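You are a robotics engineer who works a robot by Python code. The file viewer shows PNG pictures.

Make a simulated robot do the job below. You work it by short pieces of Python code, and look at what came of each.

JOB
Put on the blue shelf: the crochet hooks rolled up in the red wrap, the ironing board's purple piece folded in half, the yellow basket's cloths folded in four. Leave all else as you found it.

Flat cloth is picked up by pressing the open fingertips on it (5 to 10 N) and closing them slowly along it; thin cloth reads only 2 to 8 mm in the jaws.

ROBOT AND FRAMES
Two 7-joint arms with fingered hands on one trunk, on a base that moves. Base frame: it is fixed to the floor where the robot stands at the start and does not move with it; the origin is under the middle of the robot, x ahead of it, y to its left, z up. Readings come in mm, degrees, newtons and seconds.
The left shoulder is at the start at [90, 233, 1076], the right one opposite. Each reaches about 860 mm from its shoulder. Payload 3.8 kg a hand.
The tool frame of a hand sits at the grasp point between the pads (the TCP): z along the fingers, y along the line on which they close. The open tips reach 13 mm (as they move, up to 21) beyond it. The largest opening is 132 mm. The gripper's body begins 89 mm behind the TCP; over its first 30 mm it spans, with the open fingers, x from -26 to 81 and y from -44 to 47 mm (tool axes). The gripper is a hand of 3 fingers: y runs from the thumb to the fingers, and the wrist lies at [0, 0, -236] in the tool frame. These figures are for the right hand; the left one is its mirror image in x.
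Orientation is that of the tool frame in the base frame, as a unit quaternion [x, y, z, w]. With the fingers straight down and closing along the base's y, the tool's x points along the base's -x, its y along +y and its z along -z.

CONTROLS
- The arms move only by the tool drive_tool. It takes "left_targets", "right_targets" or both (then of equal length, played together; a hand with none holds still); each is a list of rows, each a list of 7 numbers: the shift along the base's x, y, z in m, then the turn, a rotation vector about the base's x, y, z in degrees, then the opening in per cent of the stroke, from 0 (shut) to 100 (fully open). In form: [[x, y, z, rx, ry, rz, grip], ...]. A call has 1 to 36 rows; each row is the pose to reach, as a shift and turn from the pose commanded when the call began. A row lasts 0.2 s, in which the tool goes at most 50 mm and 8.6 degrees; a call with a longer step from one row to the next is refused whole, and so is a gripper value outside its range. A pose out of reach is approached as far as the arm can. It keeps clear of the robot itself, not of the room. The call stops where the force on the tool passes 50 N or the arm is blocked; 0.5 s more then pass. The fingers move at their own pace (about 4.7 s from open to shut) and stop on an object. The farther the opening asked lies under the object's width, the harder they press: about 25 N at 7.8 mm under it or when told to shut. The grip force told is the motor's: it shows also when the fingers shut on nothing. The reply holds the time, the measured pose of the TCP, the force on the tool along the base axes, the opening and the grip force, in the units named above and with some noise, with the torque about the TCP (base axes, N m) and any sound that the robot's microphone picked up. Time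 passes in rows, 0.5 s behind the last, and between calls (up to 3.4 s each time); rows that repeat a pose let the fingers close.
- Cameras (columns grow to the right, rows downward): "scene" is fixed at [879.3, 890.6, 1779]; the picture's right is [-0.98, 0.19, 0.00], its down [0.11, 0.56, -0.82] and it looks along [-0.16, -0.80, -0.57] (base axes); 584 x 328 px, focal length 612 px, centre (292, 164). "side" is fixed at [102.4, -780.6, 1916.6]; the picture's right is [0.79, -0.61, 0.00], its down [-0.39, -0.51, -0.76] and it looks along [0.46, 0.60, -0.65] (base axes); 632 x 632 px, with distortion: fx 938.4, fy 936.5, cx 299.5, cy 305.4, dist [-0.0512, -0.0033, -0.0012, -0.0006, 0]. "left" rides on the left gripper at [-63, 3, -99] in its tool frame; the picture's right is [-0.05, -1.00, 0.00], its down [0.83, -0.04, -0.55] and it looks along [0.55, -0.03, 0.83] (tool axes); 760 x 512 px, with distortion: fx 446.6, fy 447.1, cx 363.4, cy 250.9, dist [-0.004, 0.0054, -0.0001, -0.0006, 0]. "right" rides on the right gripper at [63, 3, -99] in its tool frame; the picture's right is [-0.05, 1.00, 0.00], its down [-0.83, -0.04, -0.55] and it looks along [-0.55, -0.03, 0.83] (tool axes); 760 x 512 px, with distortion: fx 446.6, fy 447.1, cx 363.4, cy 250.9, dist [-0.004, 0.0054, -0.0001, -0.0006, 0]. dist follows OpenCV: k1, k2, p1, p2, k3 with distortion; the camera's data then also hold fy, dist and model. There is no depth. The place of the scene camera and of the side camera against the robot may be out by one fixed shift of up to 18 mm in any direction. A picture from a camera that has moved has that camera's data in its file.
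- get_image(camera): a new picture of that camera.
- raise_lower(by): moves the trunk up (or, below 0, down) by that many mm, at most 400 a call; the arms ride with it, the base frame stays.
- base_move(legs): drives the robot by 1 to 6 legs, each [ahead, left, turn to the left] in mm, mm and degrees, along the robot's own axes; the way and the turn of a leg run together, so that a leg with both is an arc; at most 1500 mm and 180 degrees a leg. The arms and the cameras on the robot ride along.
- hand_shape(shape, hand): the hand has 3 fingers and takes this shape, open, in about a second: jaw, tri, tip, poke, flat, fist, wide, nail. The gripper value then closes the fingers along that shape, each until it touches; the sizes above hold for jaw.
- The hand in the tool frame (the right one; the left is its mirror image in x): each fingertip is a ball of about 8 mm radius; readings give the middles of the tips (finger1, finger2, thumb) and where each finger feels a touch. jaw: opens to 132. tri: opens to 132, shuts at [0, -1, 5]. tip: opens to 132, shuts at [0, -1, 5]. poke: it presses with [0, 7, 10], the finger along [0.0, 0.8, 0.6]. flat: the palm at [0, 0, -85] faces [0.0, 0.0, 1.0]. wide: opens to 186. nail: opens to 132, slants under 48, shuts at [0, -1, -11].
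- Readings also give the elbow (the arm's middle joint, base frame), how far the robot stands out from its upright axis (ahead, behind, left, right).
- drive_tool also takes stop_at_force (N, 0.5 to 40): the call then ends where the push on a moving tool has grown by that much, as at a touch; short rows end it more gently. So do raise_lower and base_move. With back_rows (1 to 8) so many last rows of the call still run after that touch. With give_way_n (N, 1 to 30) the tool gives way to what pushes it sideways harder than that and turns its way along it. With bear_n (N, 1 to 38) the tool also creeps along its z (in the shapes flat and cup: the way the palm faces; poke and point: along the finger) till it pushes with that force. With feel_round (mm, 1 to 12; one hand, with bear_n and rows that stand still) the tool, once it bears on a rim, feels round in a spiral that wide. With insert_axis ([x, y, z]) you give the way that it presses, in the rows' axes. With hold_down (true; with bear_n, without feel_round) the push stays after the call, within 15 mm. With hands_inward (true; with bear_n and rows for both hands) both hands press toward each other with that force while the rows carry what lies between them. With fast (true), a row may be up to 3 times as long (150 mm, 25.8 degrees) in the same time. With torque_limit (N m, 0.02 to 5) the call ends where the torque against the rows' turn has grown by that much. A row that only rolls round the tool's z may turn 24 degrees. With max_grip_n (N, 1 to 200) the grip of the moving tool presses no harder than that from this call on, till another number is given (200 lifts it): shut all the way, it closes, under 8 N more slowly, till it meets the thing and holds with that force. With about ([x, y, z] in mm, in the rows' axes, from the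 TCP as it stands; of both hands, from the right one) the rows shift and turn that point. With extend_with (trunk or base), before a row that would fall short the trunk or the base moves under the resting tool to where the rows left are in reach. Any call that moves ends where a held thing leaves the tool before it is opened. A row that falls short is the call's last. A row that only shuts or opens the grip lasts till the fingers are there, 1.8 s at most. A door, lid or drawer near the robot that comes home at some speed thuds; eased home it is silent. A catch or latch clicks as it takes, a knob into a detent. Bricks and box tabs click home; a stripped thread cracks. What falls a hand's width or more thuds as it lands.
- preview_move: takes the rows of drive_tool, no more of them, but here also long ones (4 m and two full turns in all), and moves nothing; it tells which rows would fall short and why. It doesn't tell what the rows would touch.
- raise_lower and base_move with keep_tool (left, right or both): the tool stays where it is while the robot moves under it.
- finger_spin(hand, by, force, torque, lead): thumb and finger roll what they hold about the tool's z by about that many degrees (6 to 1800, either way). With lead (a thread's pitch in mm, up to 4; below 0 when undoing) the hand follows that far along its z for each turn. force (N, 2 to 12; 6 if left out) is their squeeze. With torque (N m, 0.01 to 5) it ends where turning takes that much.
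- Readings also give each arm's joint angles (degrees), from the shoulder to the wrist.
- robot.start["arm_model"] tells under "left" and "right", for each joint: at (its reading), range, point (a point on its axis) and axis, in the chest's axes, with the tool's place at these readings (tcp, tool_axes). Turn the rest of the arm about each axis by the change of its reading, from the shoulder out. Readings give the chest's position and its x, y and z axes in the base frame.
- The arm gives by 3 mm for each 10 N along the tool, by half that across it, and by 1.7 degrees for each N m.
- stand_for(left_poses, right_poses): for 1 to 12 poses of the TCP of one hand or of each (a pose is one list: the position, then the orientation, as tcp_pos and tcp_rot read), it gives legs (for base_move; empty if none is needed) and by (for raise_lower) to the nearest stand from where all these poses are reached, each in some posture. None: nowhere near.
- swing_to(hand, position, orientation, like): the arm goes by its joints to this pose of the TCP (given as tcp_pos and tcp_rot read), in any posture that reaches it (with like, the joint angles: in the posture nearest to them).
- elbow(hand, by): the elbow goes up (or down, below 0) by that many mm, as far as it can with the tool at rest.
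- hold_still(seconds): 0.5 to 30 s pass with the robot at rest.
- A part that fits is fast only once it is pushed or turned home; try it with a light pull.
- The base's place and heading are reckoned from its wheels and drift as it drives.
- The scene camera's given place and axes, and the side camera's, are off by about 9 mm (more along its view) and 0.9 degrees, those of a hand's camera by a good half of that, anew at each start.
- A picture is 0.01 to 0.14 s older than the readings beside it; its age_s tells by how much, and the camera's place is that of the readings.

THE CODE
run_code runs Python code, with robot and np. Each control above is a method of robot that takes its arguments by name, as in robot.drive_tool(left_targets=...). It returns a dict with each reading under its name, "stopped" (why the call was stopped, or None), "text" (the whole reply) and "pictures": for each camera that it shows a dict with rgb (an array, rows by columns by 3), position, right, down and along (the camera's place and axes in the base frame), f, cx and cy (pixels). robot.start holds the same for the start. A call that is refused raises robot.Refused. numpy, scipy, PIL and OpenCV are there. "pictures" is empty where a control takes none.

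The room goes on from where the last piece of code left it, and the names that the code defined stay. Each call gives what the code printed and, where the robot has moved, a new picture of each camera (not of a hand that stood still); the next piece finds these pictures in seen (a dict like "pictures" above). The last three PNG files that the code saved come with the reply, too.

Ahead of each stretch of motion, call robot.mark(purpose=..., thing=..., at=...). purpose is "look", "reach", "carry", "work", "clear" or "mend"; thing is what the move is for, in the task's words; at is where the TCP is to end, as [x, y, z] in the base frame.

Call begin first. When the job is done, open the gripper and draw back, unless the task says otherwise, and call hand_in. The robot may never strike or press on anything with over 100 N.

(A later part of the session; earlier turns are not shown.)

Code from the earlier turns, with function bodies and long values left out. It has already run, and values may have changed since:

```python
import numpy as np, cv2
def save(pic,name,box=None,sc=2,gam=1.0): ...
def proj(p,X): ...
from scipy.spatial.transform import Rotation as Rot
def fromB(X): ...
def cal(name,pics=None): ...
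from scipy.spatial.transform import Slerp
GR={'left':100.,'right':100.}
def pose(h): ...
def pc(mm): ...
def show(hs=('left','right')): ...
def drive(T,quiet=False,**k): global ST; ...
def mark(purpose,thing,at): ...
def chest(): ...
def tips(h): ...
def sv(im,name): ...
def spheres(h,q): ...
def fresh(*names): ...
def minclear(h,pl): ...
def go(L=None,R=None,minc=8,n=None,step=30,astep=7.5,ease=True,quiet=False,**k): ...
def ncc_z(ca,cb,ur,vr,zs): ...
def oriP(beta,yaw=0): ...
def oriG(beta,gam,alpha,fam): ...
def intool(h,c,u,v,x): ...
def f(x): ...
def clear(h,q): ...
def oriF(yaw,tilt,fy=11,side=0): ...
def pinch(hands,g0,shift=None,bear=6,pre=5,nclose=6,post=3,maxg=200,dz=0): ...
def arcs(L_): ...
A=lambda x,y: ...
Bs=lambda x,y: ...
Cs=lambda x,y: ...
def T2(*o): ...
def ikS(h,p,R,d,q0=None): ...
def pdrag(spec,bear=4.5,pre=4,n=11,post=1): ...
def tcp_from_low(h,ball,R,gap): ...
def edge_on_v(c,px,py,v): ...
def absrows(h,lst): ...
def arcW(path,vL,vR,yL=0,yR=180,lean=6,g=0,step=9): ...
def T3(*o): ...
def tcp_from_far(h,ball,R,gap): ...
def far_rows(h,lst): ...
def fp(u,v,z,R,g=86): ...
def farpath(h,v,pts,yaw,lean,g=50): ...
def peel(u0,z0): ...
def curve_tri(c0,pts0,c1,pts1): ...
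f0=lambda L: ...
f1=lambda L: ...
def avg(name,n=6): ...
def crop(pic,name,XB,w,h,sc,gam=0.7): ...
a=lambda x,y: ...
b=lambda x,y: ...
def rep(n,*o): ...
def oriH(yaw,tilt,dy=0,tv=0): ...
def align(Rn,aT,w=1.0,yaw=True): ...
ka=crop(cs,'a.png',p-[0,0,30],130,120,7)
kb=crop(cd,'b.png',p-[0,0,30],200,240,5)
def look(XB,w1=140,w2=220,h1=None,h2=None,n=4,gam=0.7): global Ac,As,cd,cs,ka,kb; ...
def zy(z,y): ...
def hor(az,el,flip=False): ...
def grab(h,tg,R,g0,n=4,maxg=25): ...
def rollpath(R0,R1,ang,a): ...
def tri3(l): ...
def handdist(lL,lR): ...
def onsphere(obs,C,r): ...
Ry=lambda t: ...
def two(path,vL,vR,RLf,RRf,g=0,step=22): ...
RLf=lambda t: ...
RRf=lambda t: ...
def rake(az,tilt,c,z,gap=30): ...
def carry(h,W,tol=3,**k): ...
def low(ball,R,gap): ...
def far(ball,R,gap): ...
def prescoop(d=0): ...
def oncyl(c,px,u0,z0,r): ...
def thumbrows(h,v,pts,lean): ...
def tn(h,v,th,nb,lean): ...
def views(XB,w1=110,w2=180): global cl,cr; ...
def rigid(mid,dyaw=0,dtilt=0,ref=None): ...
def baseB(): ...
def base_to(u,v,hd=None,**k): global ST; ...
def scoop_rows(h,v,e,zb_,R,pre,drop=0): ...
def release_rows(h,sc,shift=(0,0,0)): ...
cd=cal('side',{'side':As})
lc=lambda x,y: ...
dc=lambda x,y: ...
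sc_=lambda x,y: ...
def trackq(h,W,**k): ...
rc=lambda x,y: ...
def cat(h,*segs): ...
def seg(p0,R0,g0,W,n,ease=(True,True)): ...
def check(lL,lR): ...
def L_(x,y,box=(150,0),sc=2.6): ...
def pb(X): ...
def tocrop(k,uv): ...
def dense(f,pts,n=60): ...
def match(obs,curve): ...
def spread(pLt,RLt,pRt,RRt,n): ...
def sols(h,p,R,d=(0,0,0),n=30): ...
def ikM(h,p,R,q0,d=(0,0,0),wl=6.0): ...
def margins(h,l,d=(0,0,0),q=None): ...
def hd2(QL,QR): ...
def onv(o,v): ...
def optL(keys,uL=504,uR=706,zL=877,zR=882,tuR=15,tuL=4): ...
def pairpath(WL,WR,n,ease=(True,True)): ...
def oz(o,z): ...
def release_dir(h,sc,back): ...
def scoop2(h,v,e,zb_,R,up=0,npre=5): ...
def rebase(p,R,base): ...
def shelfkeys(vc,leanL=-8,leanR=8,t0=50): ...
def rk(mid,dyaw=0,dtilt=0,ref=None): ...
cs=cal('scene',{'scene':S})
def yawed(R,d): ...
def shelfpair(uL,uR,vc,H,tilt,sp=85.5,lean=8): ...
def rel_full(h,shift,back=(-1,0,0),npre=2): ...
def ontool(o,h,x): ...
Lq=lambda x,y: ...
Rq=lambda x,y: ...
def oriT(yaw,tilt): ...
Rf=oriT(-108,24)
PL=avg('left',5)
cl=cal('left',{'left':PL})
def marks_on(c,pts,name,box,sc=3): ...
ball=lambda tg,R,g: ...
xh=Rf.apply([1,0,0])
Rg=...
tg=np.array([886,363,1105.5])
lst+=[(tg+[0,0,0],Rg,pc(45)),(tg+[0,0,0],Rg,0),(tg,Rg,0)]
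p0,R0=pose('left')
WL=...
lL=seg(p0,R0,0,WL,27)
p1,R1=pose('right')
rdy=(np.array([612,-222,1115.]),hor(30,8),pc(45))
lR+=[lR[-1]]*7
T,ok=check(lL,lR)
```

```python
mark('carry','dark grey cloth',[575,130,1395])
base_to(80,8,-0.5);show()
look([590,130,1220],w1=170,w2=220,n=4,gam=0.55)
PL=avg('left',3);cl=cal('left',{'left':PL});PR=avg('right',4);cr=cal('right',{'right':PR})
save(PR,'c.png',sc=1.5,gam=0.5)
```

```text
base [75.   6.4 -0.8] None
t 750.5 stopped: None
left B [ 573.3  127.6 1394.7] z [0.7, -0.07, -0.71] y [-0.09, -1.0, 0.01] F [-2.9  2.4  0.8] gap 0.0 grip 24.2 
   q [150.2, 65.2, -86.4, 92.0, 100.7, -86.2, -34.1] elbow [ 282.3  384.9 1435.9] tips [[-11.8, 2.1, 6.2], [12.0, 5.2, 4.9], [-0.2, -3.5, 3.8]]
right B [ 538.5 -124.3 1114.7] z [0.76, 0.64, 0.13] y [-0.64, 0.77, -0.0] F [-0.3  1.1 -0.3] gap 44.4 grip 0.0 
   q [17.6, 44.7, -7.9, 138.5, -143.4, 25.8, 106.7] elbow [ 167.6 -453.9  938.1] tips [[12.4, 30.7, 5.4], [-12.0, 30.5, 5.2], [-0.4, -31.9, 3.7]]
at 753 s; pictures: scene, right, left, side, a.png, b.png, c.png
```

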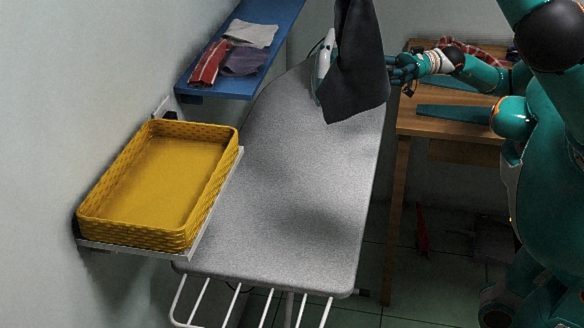

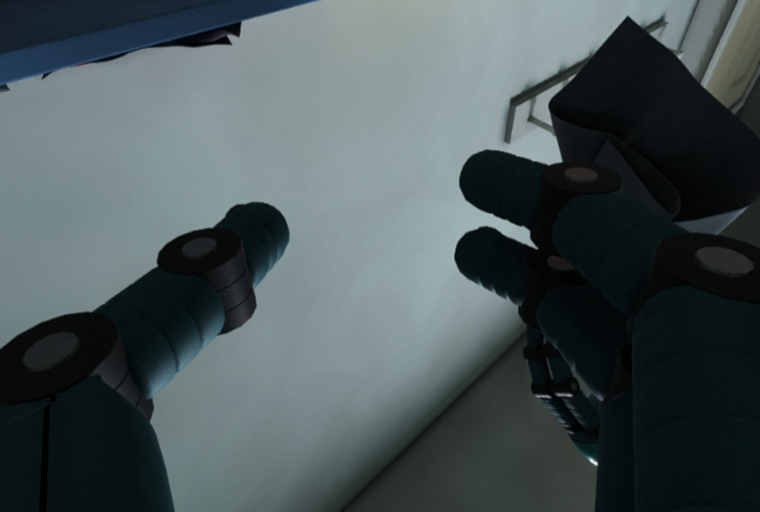

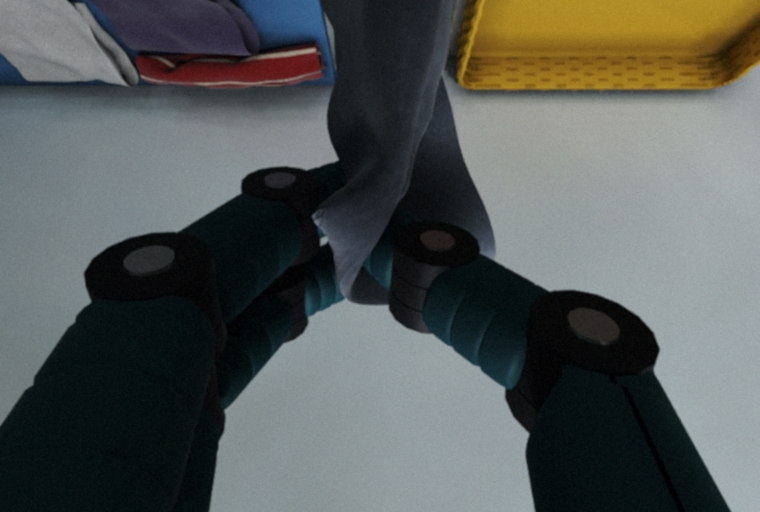

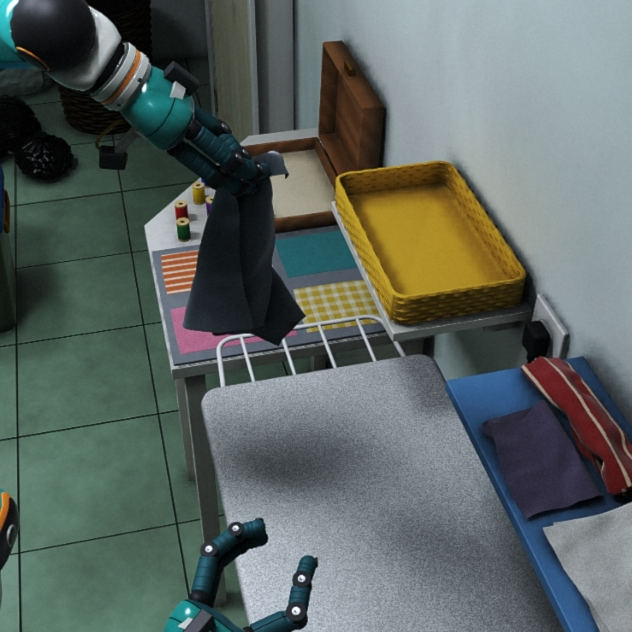

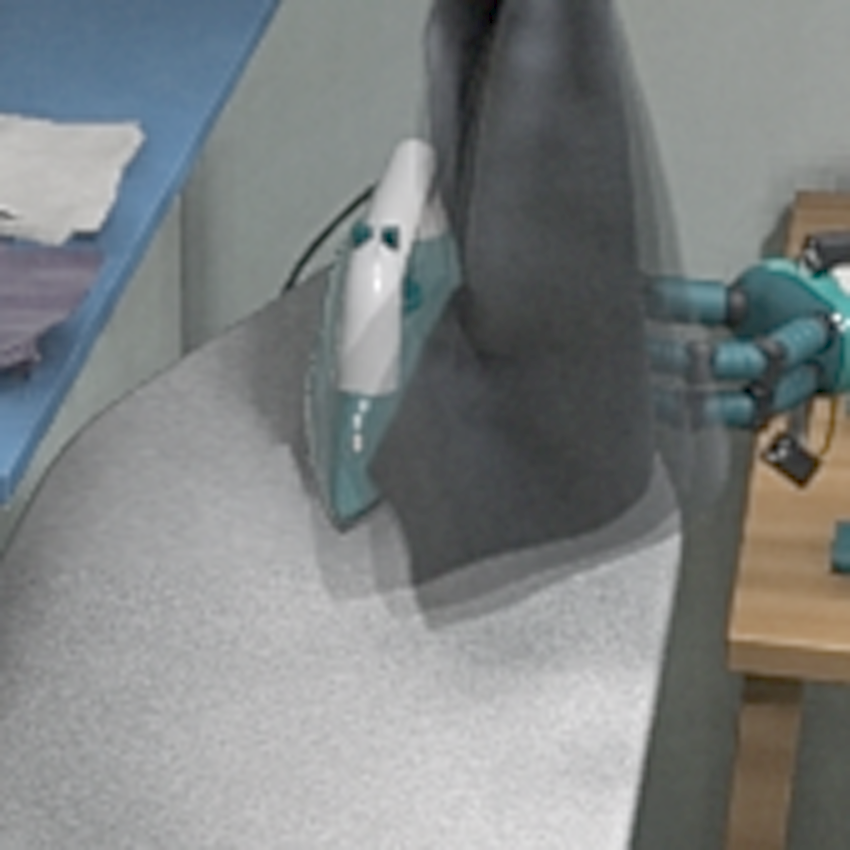

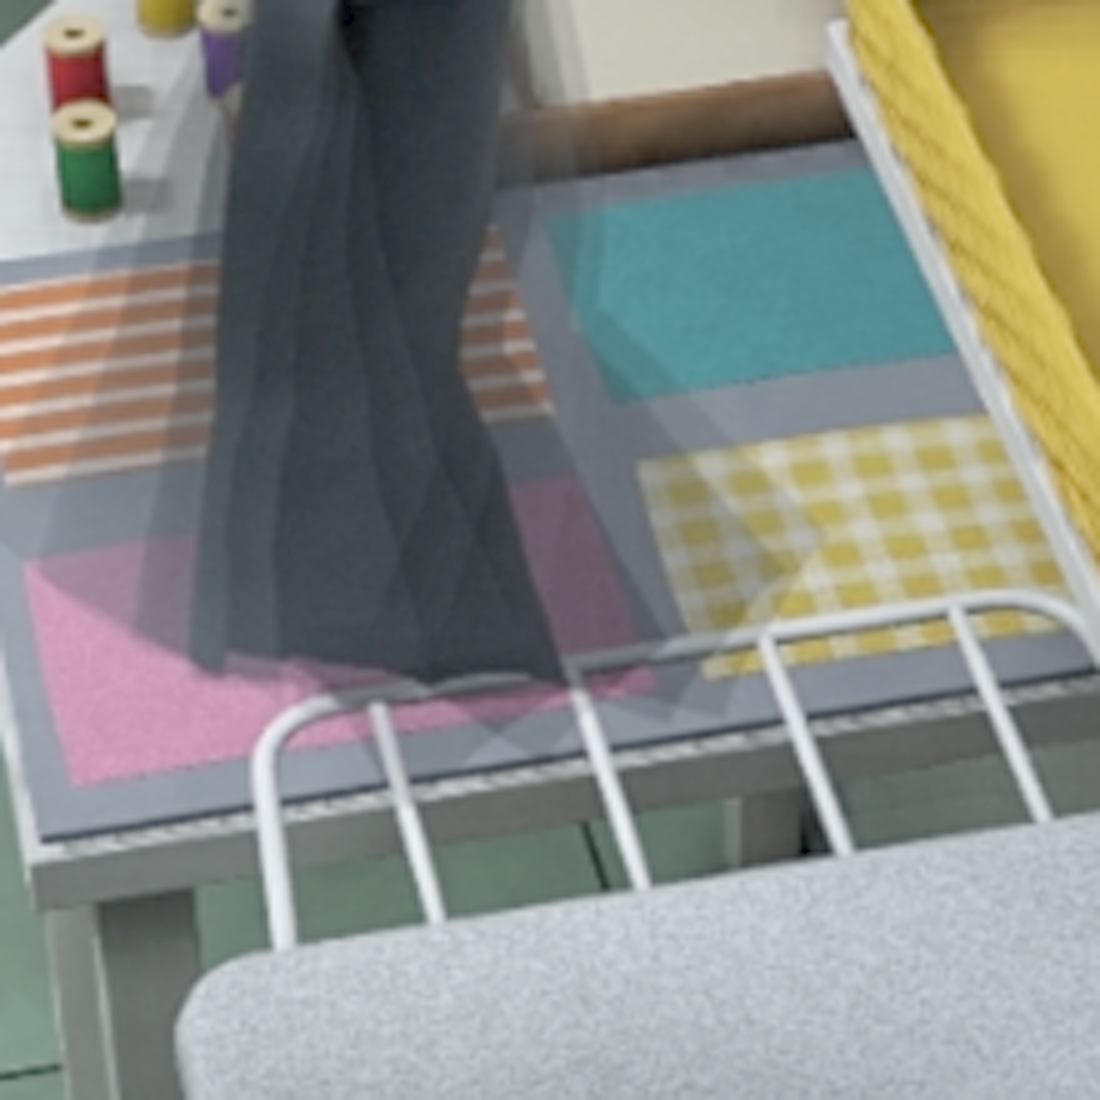

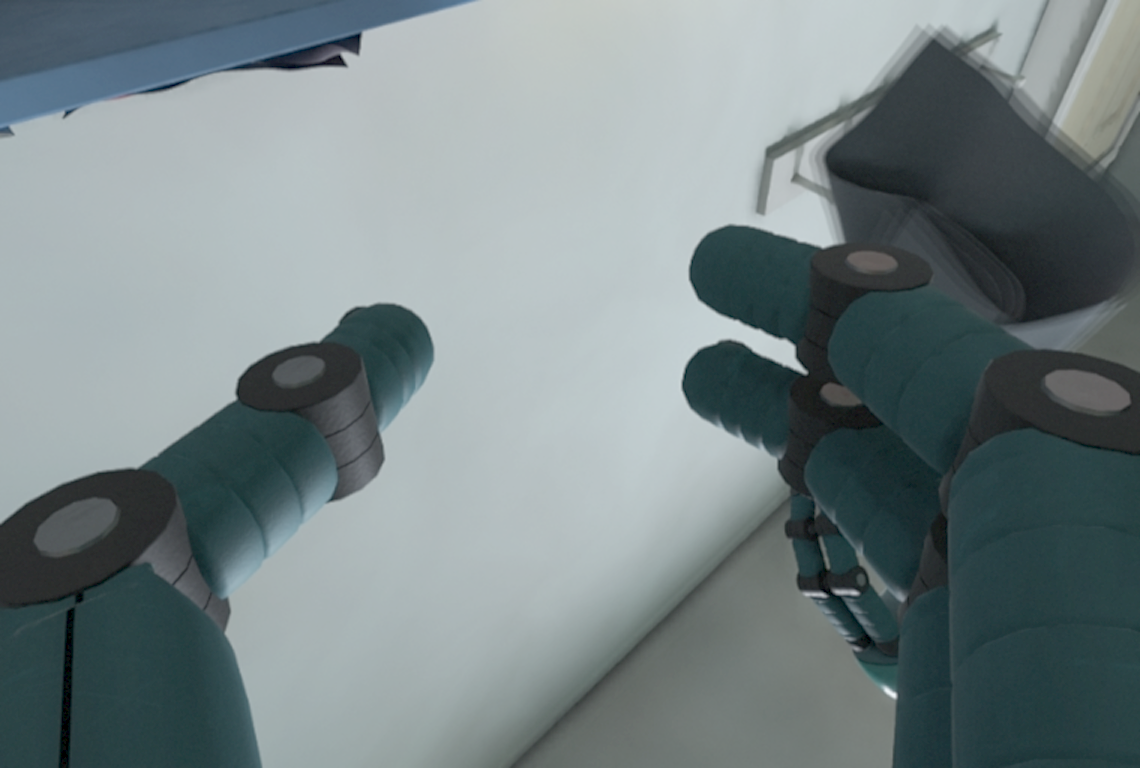

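```python
ST=dict(robot.hold_still(seconds=3))
look([580,130,1240],w1=150,w2=200,h1=150,h2=230,n=2,gam=0.5)
PR=avg('right',2);cr=cal('right',{'right':PR})
save(PR,'c.png',box=(500,0,760,300),sc=4,gam=0.45)
```

```text
at 757 s; pictures: scene, side, a.png, b.png, c.png
```

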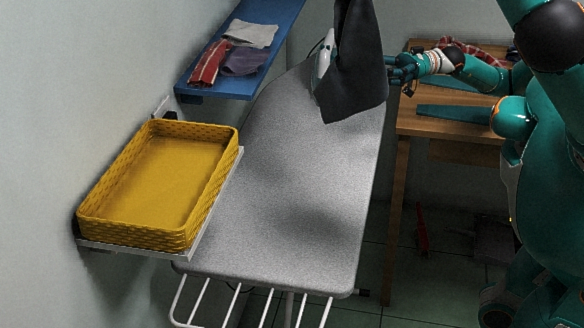

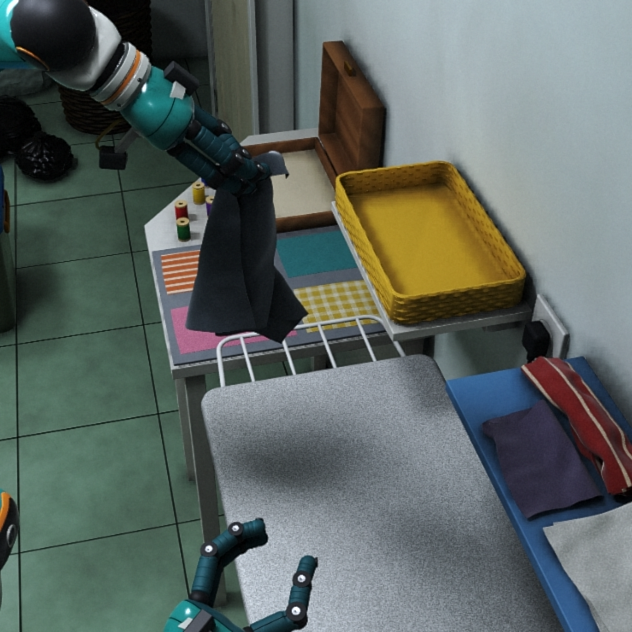

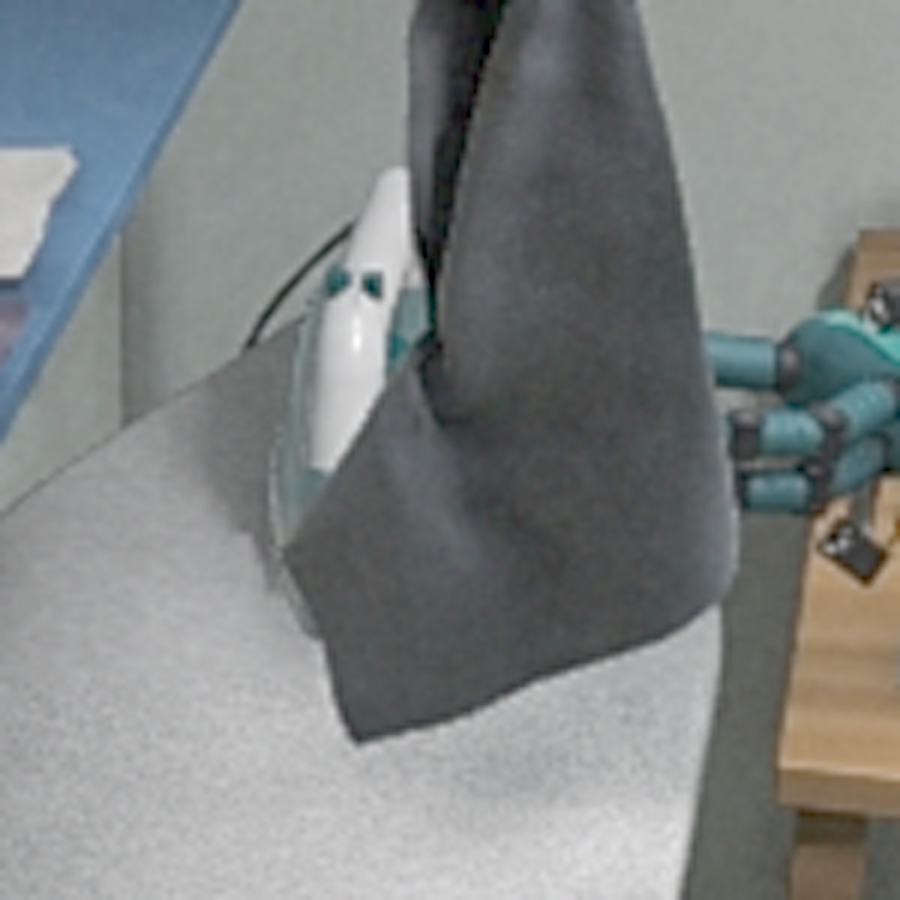

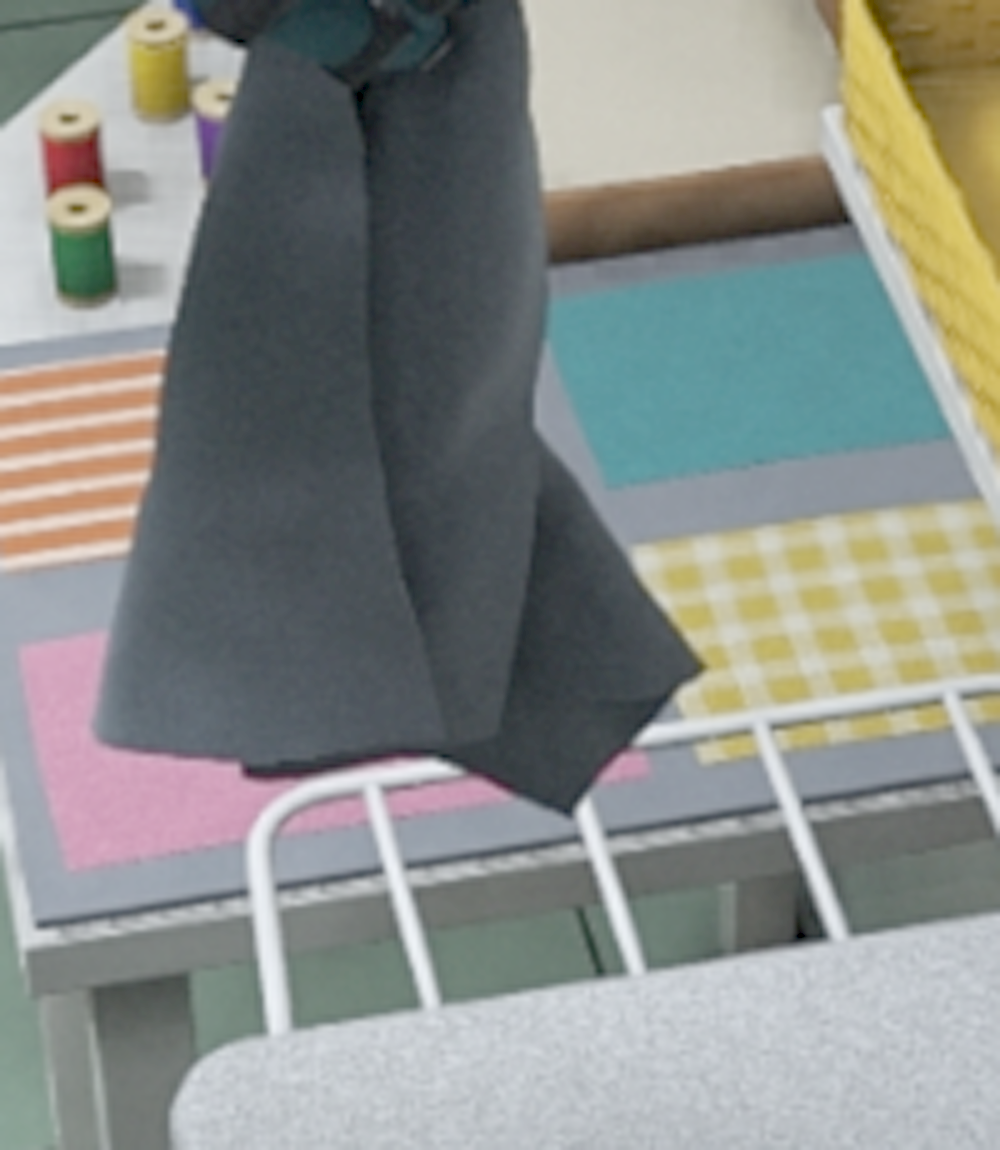

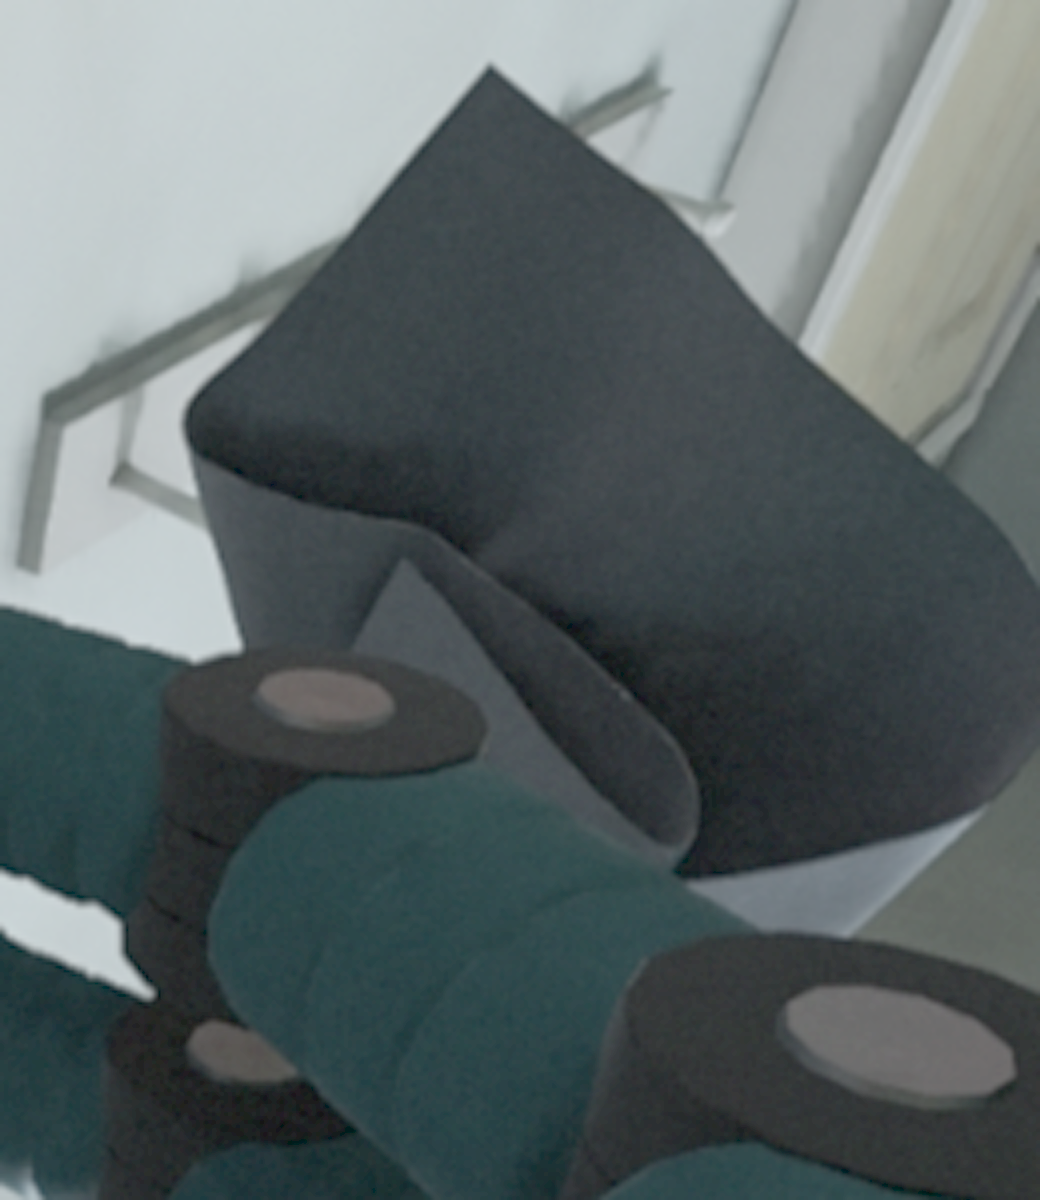

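```python
Rq=lambda x,y:(cr,500+(x+.5)/4-.5,(y+.5)/4-.5)
G=pose('left')[0]+[0,0,4]
C3=T3(Rq(490,67),a(357,742),b(572,815));print('C3',C3,np.linalg.norm(C3[0]-G))
C2=T3(Rq(405,560),b(497,735));print('C2',C2,np.linalg.norm(C2[0]-G))
print('kink',T3(Rq(186,420),a(287,555),b(706,667)))
eS=dense(a,[(357,742),(470,712),(540,678),(660,638),(720,603),(738,560)],120)
print('edge C3-C1 (right x scene)');e1=match([Rq(560,122),Rq(660,195),Rq(770,315),Rq(900,432),Rq(1000,530)],eS)
eD=dense(b,[(572,815),(500,785),(440,755),(330,775),(245,775),(240,765),(100,740)],160)
print('edge C3-C1 (right x side)');e1b=match([Rq(560,122),Rq(660,195),Rq(770,315),Rq(900,432),Rq(1000,530)],eD)
eD2=dense(b,[(572,815),(600,772),(650,720),(706,667)],80)
print('edge C3-C2');e2=match([Rq(430,135),Rq(340,240),Rq(260,335)],eD2)
eD3=dense(b,[(95,735),(150,752),(240,762),(350,756),(443,750)],120)
print('C1 flap bottom');match([Rq(985,800),Rq(900,835),Rq(800,865),Rq(700,880)],eD3)
```

```text
C3 (array([ 602.8,  162.9, 1132.4]), [2.1, 1.0, 1.4]) 270.944746665614
C2 (array([ 577.1,  123.2, 1198.5]), [1.2, 1.2]) 200.92390502580338
kink (array([ 630.7,  142.3, 1191.8]), [4.3, 4.1, 1.1])
edge C3-C1 (right x scene)
(array([ 597.9,  181.6, 1144.2]), 0.0, 1)
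(array([ 576.9,  177.5, 1151.1]), 0.0, 20)
(array([ 563.9,  219.5, 1180.3]), 0.0, 27)
(array([ 528.4,  173.9, 1177.2]), 0.0, 66)
(array([ 511.5,  189.7, 1194.5]), 0.1, 81)
edge C3-C1 (right x side)
(array([ 591.9,  164.8, 1139.4]), 0.0, 14)
(array([ 575. ,  170.6, 1148.9]), 0.2, 40)
(array([ 550.2,  161.8, 1160.1]), 0.1, 72)
(array([ 525. ,  154.6, 1169.7]), 0.1, 105)
(array([ 507.3,  154.5, 1179.8]), 0.1, 132)
edge C3-C2
(array([ 613.6,  167.9, 1146. ]), 0.0, 29)
(array([ 621. ,  160. , 1163.6]), 0.0, 50)
(array([ 627.1,  150.8, 1180.1]), 0.1, 68)
C1 flap bottom
(array([ 489.2,  130.8, 1208.5]), 0.1, 6)
(array([ 495.1,  120.9, 1213. ]), 0.0, 17)
(array([ 503.2,  111.3, 1217.9]), 0.1, 31)
(array([ 513. ,  102.9, 1221.5]), 0.1, 48)
at 757 s; pictures: none, as the robot has not moved
```

```python
def smooth(p0,R0,g0,p1,R1,g1,n):
    s=np.arange(1,n+1)/n;s=s-np.sin(2*np.pi*s)/(2*np.pi)*0.85;sl=Slerp([0,1],Rot.concatenate([R0,R1]))
    return [(np.array(p0)+(np.array(p1,float)-p0)*t,sl(min(t,1)),g0+(g1-g0)*t) for t in s]
pL,RL_=pose('left');pR,RR_=pose('right')
dy=22;Q=Rot.from_rotvec([0,0,np.radians(dy)]);pL1=np.array([592,-60,1398.])
tip=pL1+Q.apply(C3[0]-G);d1=Q.apply([-0.86,0.08,0.5]);d2=Q.apply([0.5,-0.08,0.86])
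tgp=tip+18*d1+19*d2;RRg=hor(14,38);pre=tgp-RRg.apply([0,0,1])*72;print(tip,tgp,pre)
lL=smooth(pL,RL_,0,pL1,Q*RL_,0,16);lR=smooth(pR,RR_,GR['right'],pre,RRg,pc(36),16)
T,ok=check(lL,lR)
print(ikM('right',tgp,RRg,handdist(lL,lR)[2]))
```

```text
[ 607.6  -16.  1131.1] [ 602.1  -18.3 1156.4] [ 547.   -32.1 1112.1]
left 16 step 22 turn 2.5 clear ((323, 'fing', 'basket', 0), 0.0)
right 16 step 11 turn 4.5 clear ((166, 'fing', 'iron', 0), 0.0)
hands 254 [155.  19. -93.  46.  99. -98. -19.] [  10.   -8.  -23.  118. -162.  -11.   59.]
every row is in reach
(array([  22.4,  -12.3,  -16.4,  111.9, -143.5,   -4.6,   40.2]), np.float64(0.017347132015891564))
at 757 s; pictures: scene, side
```

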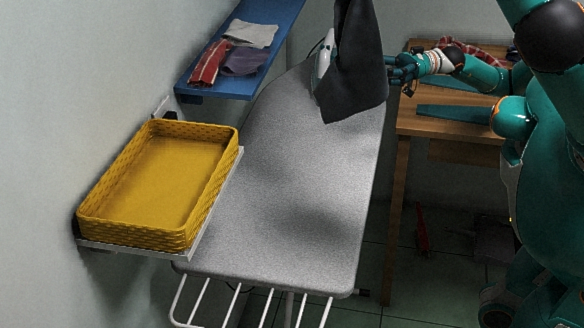

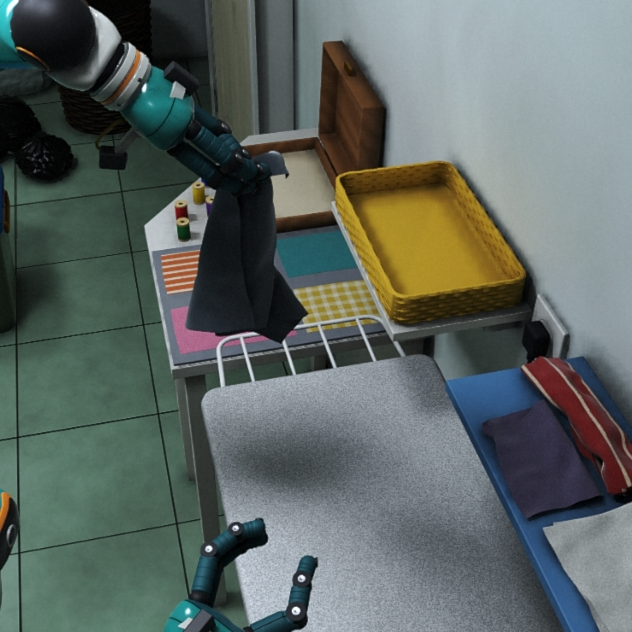

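```python
mark('reach','dark grey cloth',tgp)
r=drive(T)
ST=dict(robot.hold_still(seconds=1.5))
look([590,-20,1160],w1=100,w2=150,n=2,gam=0.5)
PR=avg('right',2);cr=cal('right',{'right':PR});save(PR,'c.png',sc=1.5,gam=0.5)
```

```text
t 761.1 stopped: None
left B [ 592.2  -60.6 1397.4] z [0.68, 0.2, -0.7] y [0.29, -0.96, 0.01] F [-3.1  2.   0.5] gap 0.0 grip 24.9 
   q [154.4, 19.6, -91.3, 46.7, 97.2, -98.3, -18.7] elbow [ 302.6  133.8 1442.9] tips [[-11.4, 2.1, 5.4], [12.0, 5.2, 4.9], [0.6, -2.8, 3.1]]
right B [ 547.   -32.3 1111.8] z [0.77, 0.19, 0.61] y [-0.24, 0.97, -0.0] F [-0.4  1.1 -0.4] gap 36.3 grip 0.0 
   q [11.4, -4.0, -25.0, 117.9, -139.2, -12.5, 38.2] elbow [ 120.  -198.4  846. ] tips [[12.9, 26.2, 6.1], [-12.3, 25.9, 5.1], [0.0, -28.5, 3.9]]
  > left joints allow a turn about the tool's z of: [150.0, -190.0]
  > right joints allow a turn about the tool's z of: [160.0, 0.0]
at 763 s; pictures: scene, right, left, side, a.png, b.png, c.png
```

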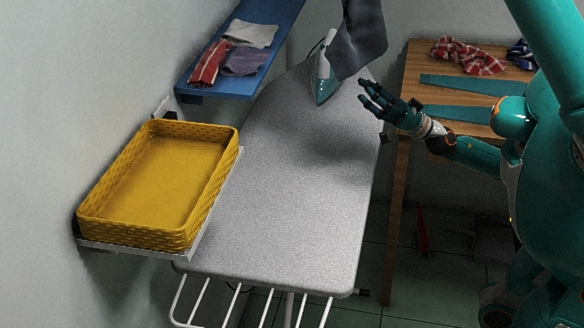

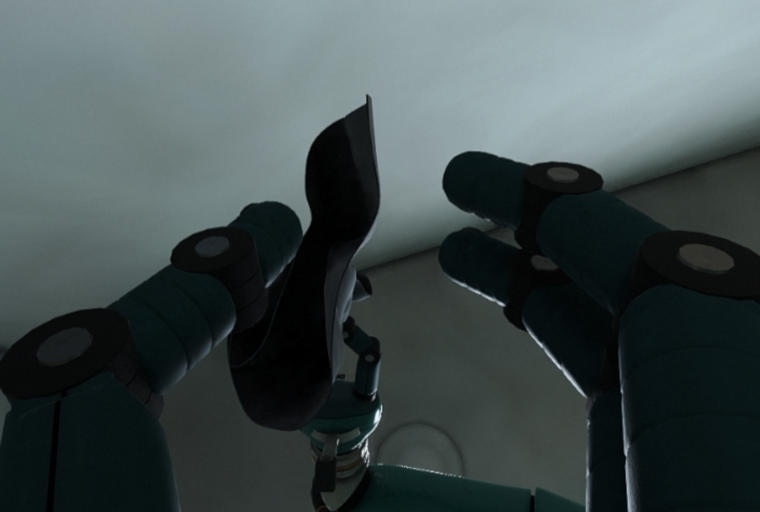

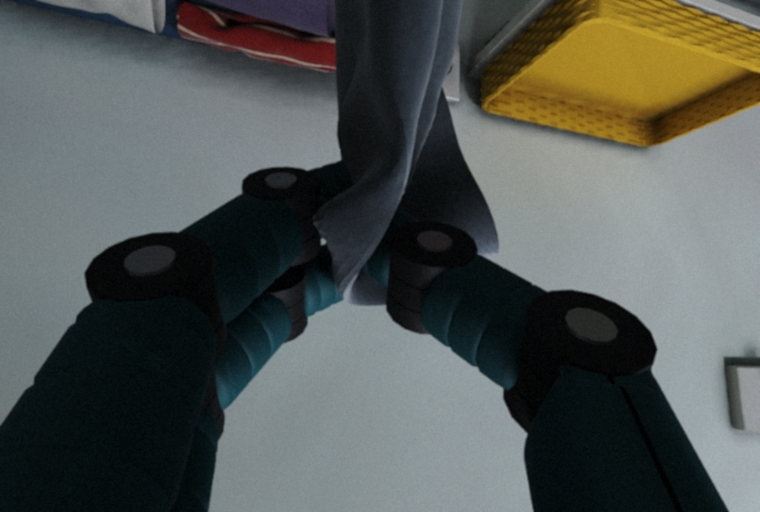

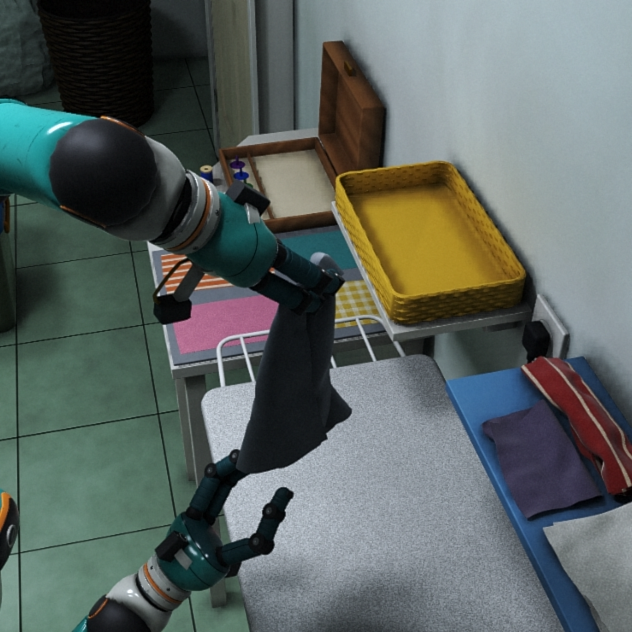

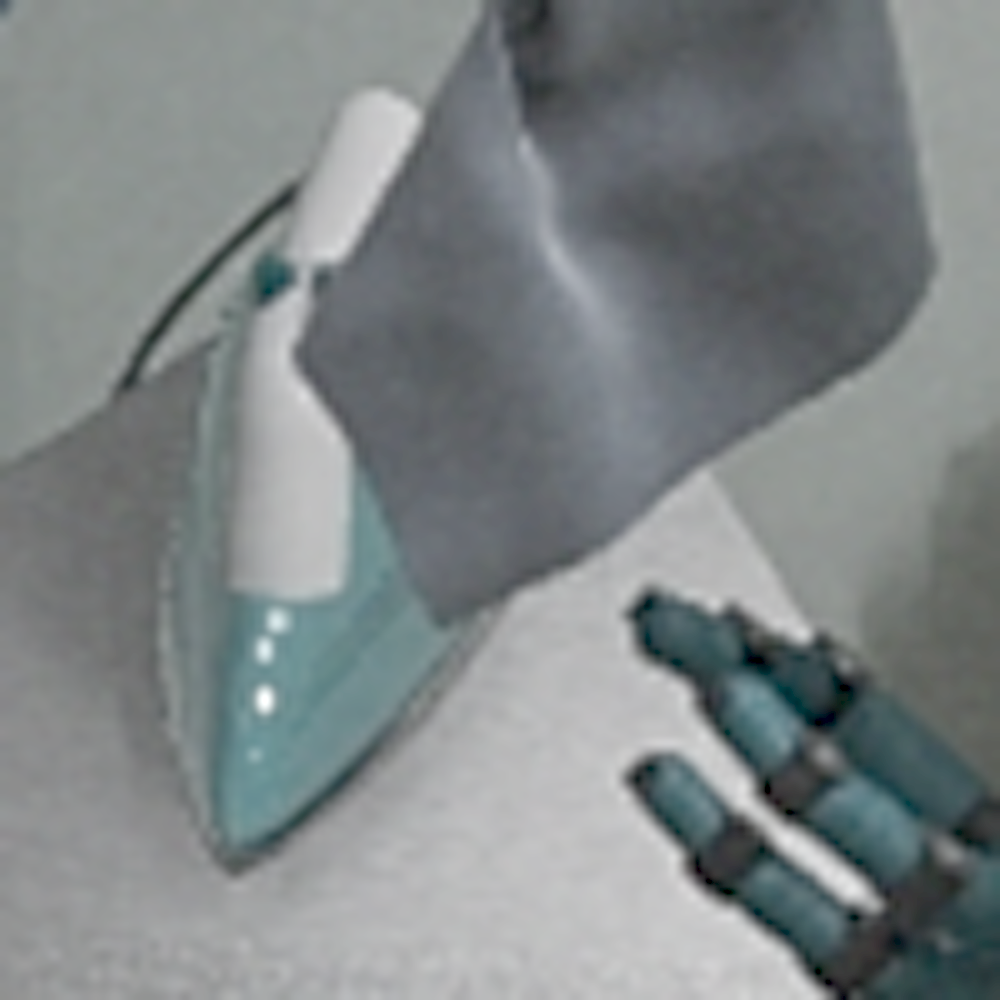

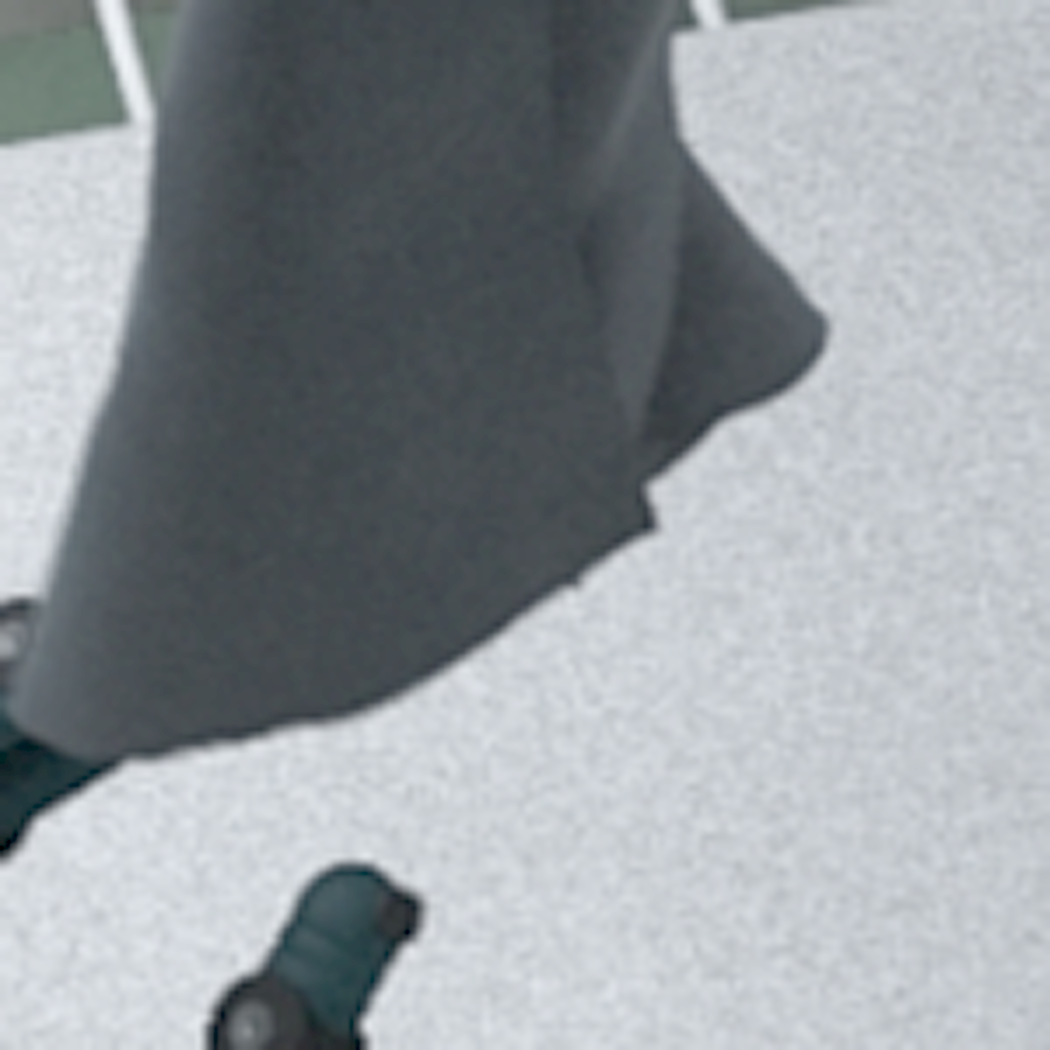

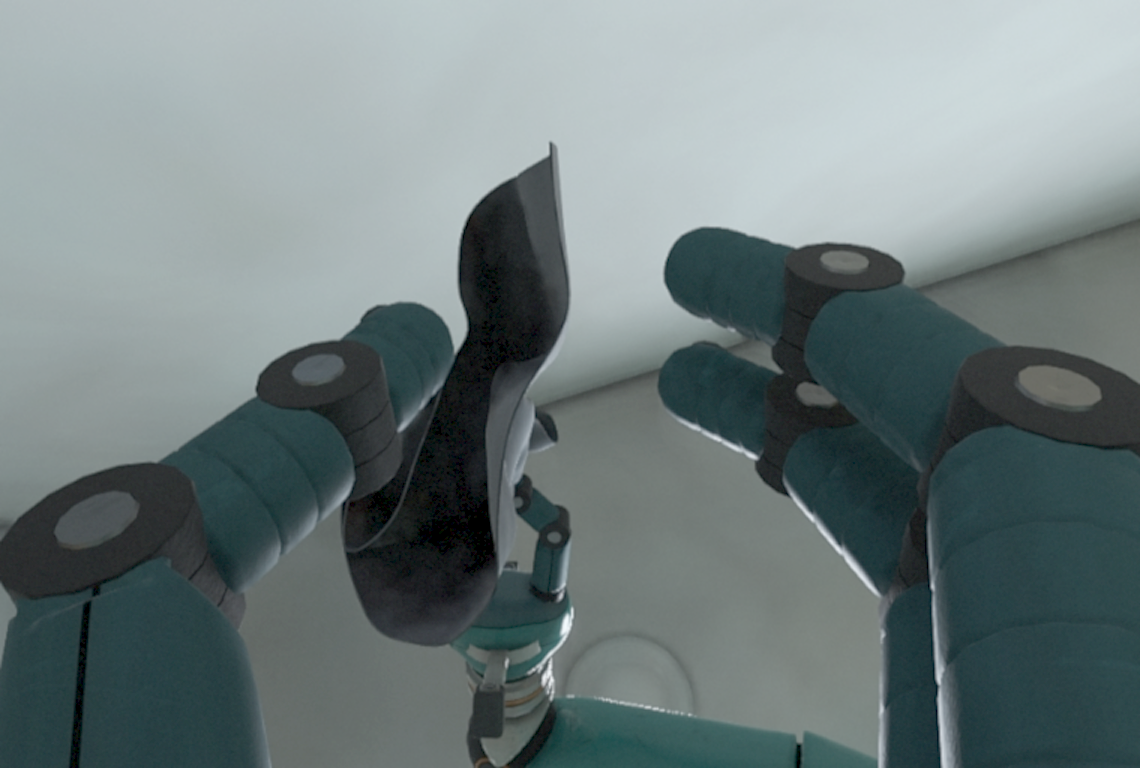

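```python
Rq=lambda x,y:(cr,(x+.5)/1.5-.5,(y+.5)/1.5-.5);pR,RR_=pose('right')
tl=lambda X:RR_.inv().apply(np.array(X)-pR).round(1)
X=T3(Rq(552,143),a(440,627));print(X,tl(X[0]));X2=T3(Rq(552,143),b(577,588));print(X2,tl(X2[0]))
print('scene offset: lower finger pred',((proj(cs,fromB(tips('right')))-ka[:2])*ka[2]).round().tolist(),'side',((proj(cd,fromB(tips('right')))-kb[:2])*kb[2]).round().tolist())
eS=dense(a,[(440,627),(520,585),(600,548),(700,465),(870,360)],120)
for o in match([Rq(561,200),Rq(568,270),Rq(563,330),Rq(530,385)],eS): print('   ',tl(o[0]))
eS2=dense(a,[(440,627),(400,530),(350,440),(295,365)],120)
for o in match([Rq(535,165),Rq(517,178),Rq(480,205)],eS2): print('   ',tl(o[0]))
```

```text
(array([ 602.7,  -15.7, 1131.5]), [0.6, 0.6]) [20.   2.4 58. ]
(array([ 602.2,  -13.5, 1133.5]), [2.7, 2.7]) [18.5  4.7 59.3]
scene offset: lower finger pred [[651.0, 781.0], [730.0, 701.0], [665.0, 627.0]] side [[270.0, 727.0], [174.0, 685.0], [373.0, 961.0]]
(array([ 592.6,  -16.6, 1138.4]), 0.0, 12)
(array([ 578.9,  -19.2, 1146.5]), 0.2, 29)
(array([ 566.8,  -24.2, 1152.8]), 0.1, 45)
(array([ 557.6,  -35.5, 1158.1]), 0.2, 60)
    [ 8.4  4.  54.3]
    [-6.5  4.9 48.3]
    [-19.4   3.   41.9]
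    [-30.8  -5.7  35.9]
(array([ 609.7,  -18.4, 1146.9]), 0.0, 30)
(array([ 622.4,  -21.3, 1168.6]), 0.0, 75)
(array([ 622.2,  -32.2, 1169.3]), 4.3, 81)
    [11.6 -1.9 72.3]
    [ 1.5 -7.9 94.8]
    [ -0.8 -18.4  92.9]
at 763 s; pictures: none, as the robot has not moved
```

```python
tgp=pR+RR_.apply([-5.5,1,67.5]);print(tgp)
mark('reach','dark grey cloth',tgp)
r=grab('right',tgp,RR_,24,n=6)
look([590,-20,1160],w1=100,w2=150,n=1,gam=0.5)
PR=avg('right',1);cr=cal('right',{'right':PR});save(PR,'c.png',sc=1.5,gam=0.5)
```

```text
[ 595.2  -19.1 1157.5]
t 767.0 stopped: None
right B [ 595.3  -18.7 1157.3] z [0.76, 0.19, 0.62] y [-0.24, 0.97, -0.0] F [-0.5  1.1 -0.5] gap 0.0 grip 25.3 
   q [22.8, -8.1, -19.7, 113.2, -113.6, -8.2, 12.7] elbow [ 180.2 -171.9  860.9] tips [[12.1, 4.1, 7.1], [-11.8, 5.3, 6.6], [0.0, -7.6, 5.2]]
  > left_mean force: [-2.03, 3.34, 0.47]
  > right_mean force: [0.08, 1.15, -0.51]
  > right joints allow a turn about the tool's z of: [170.0, 0.0]
at 768 s; pictures: scene, right, side, a.png, b.png, c.png
```

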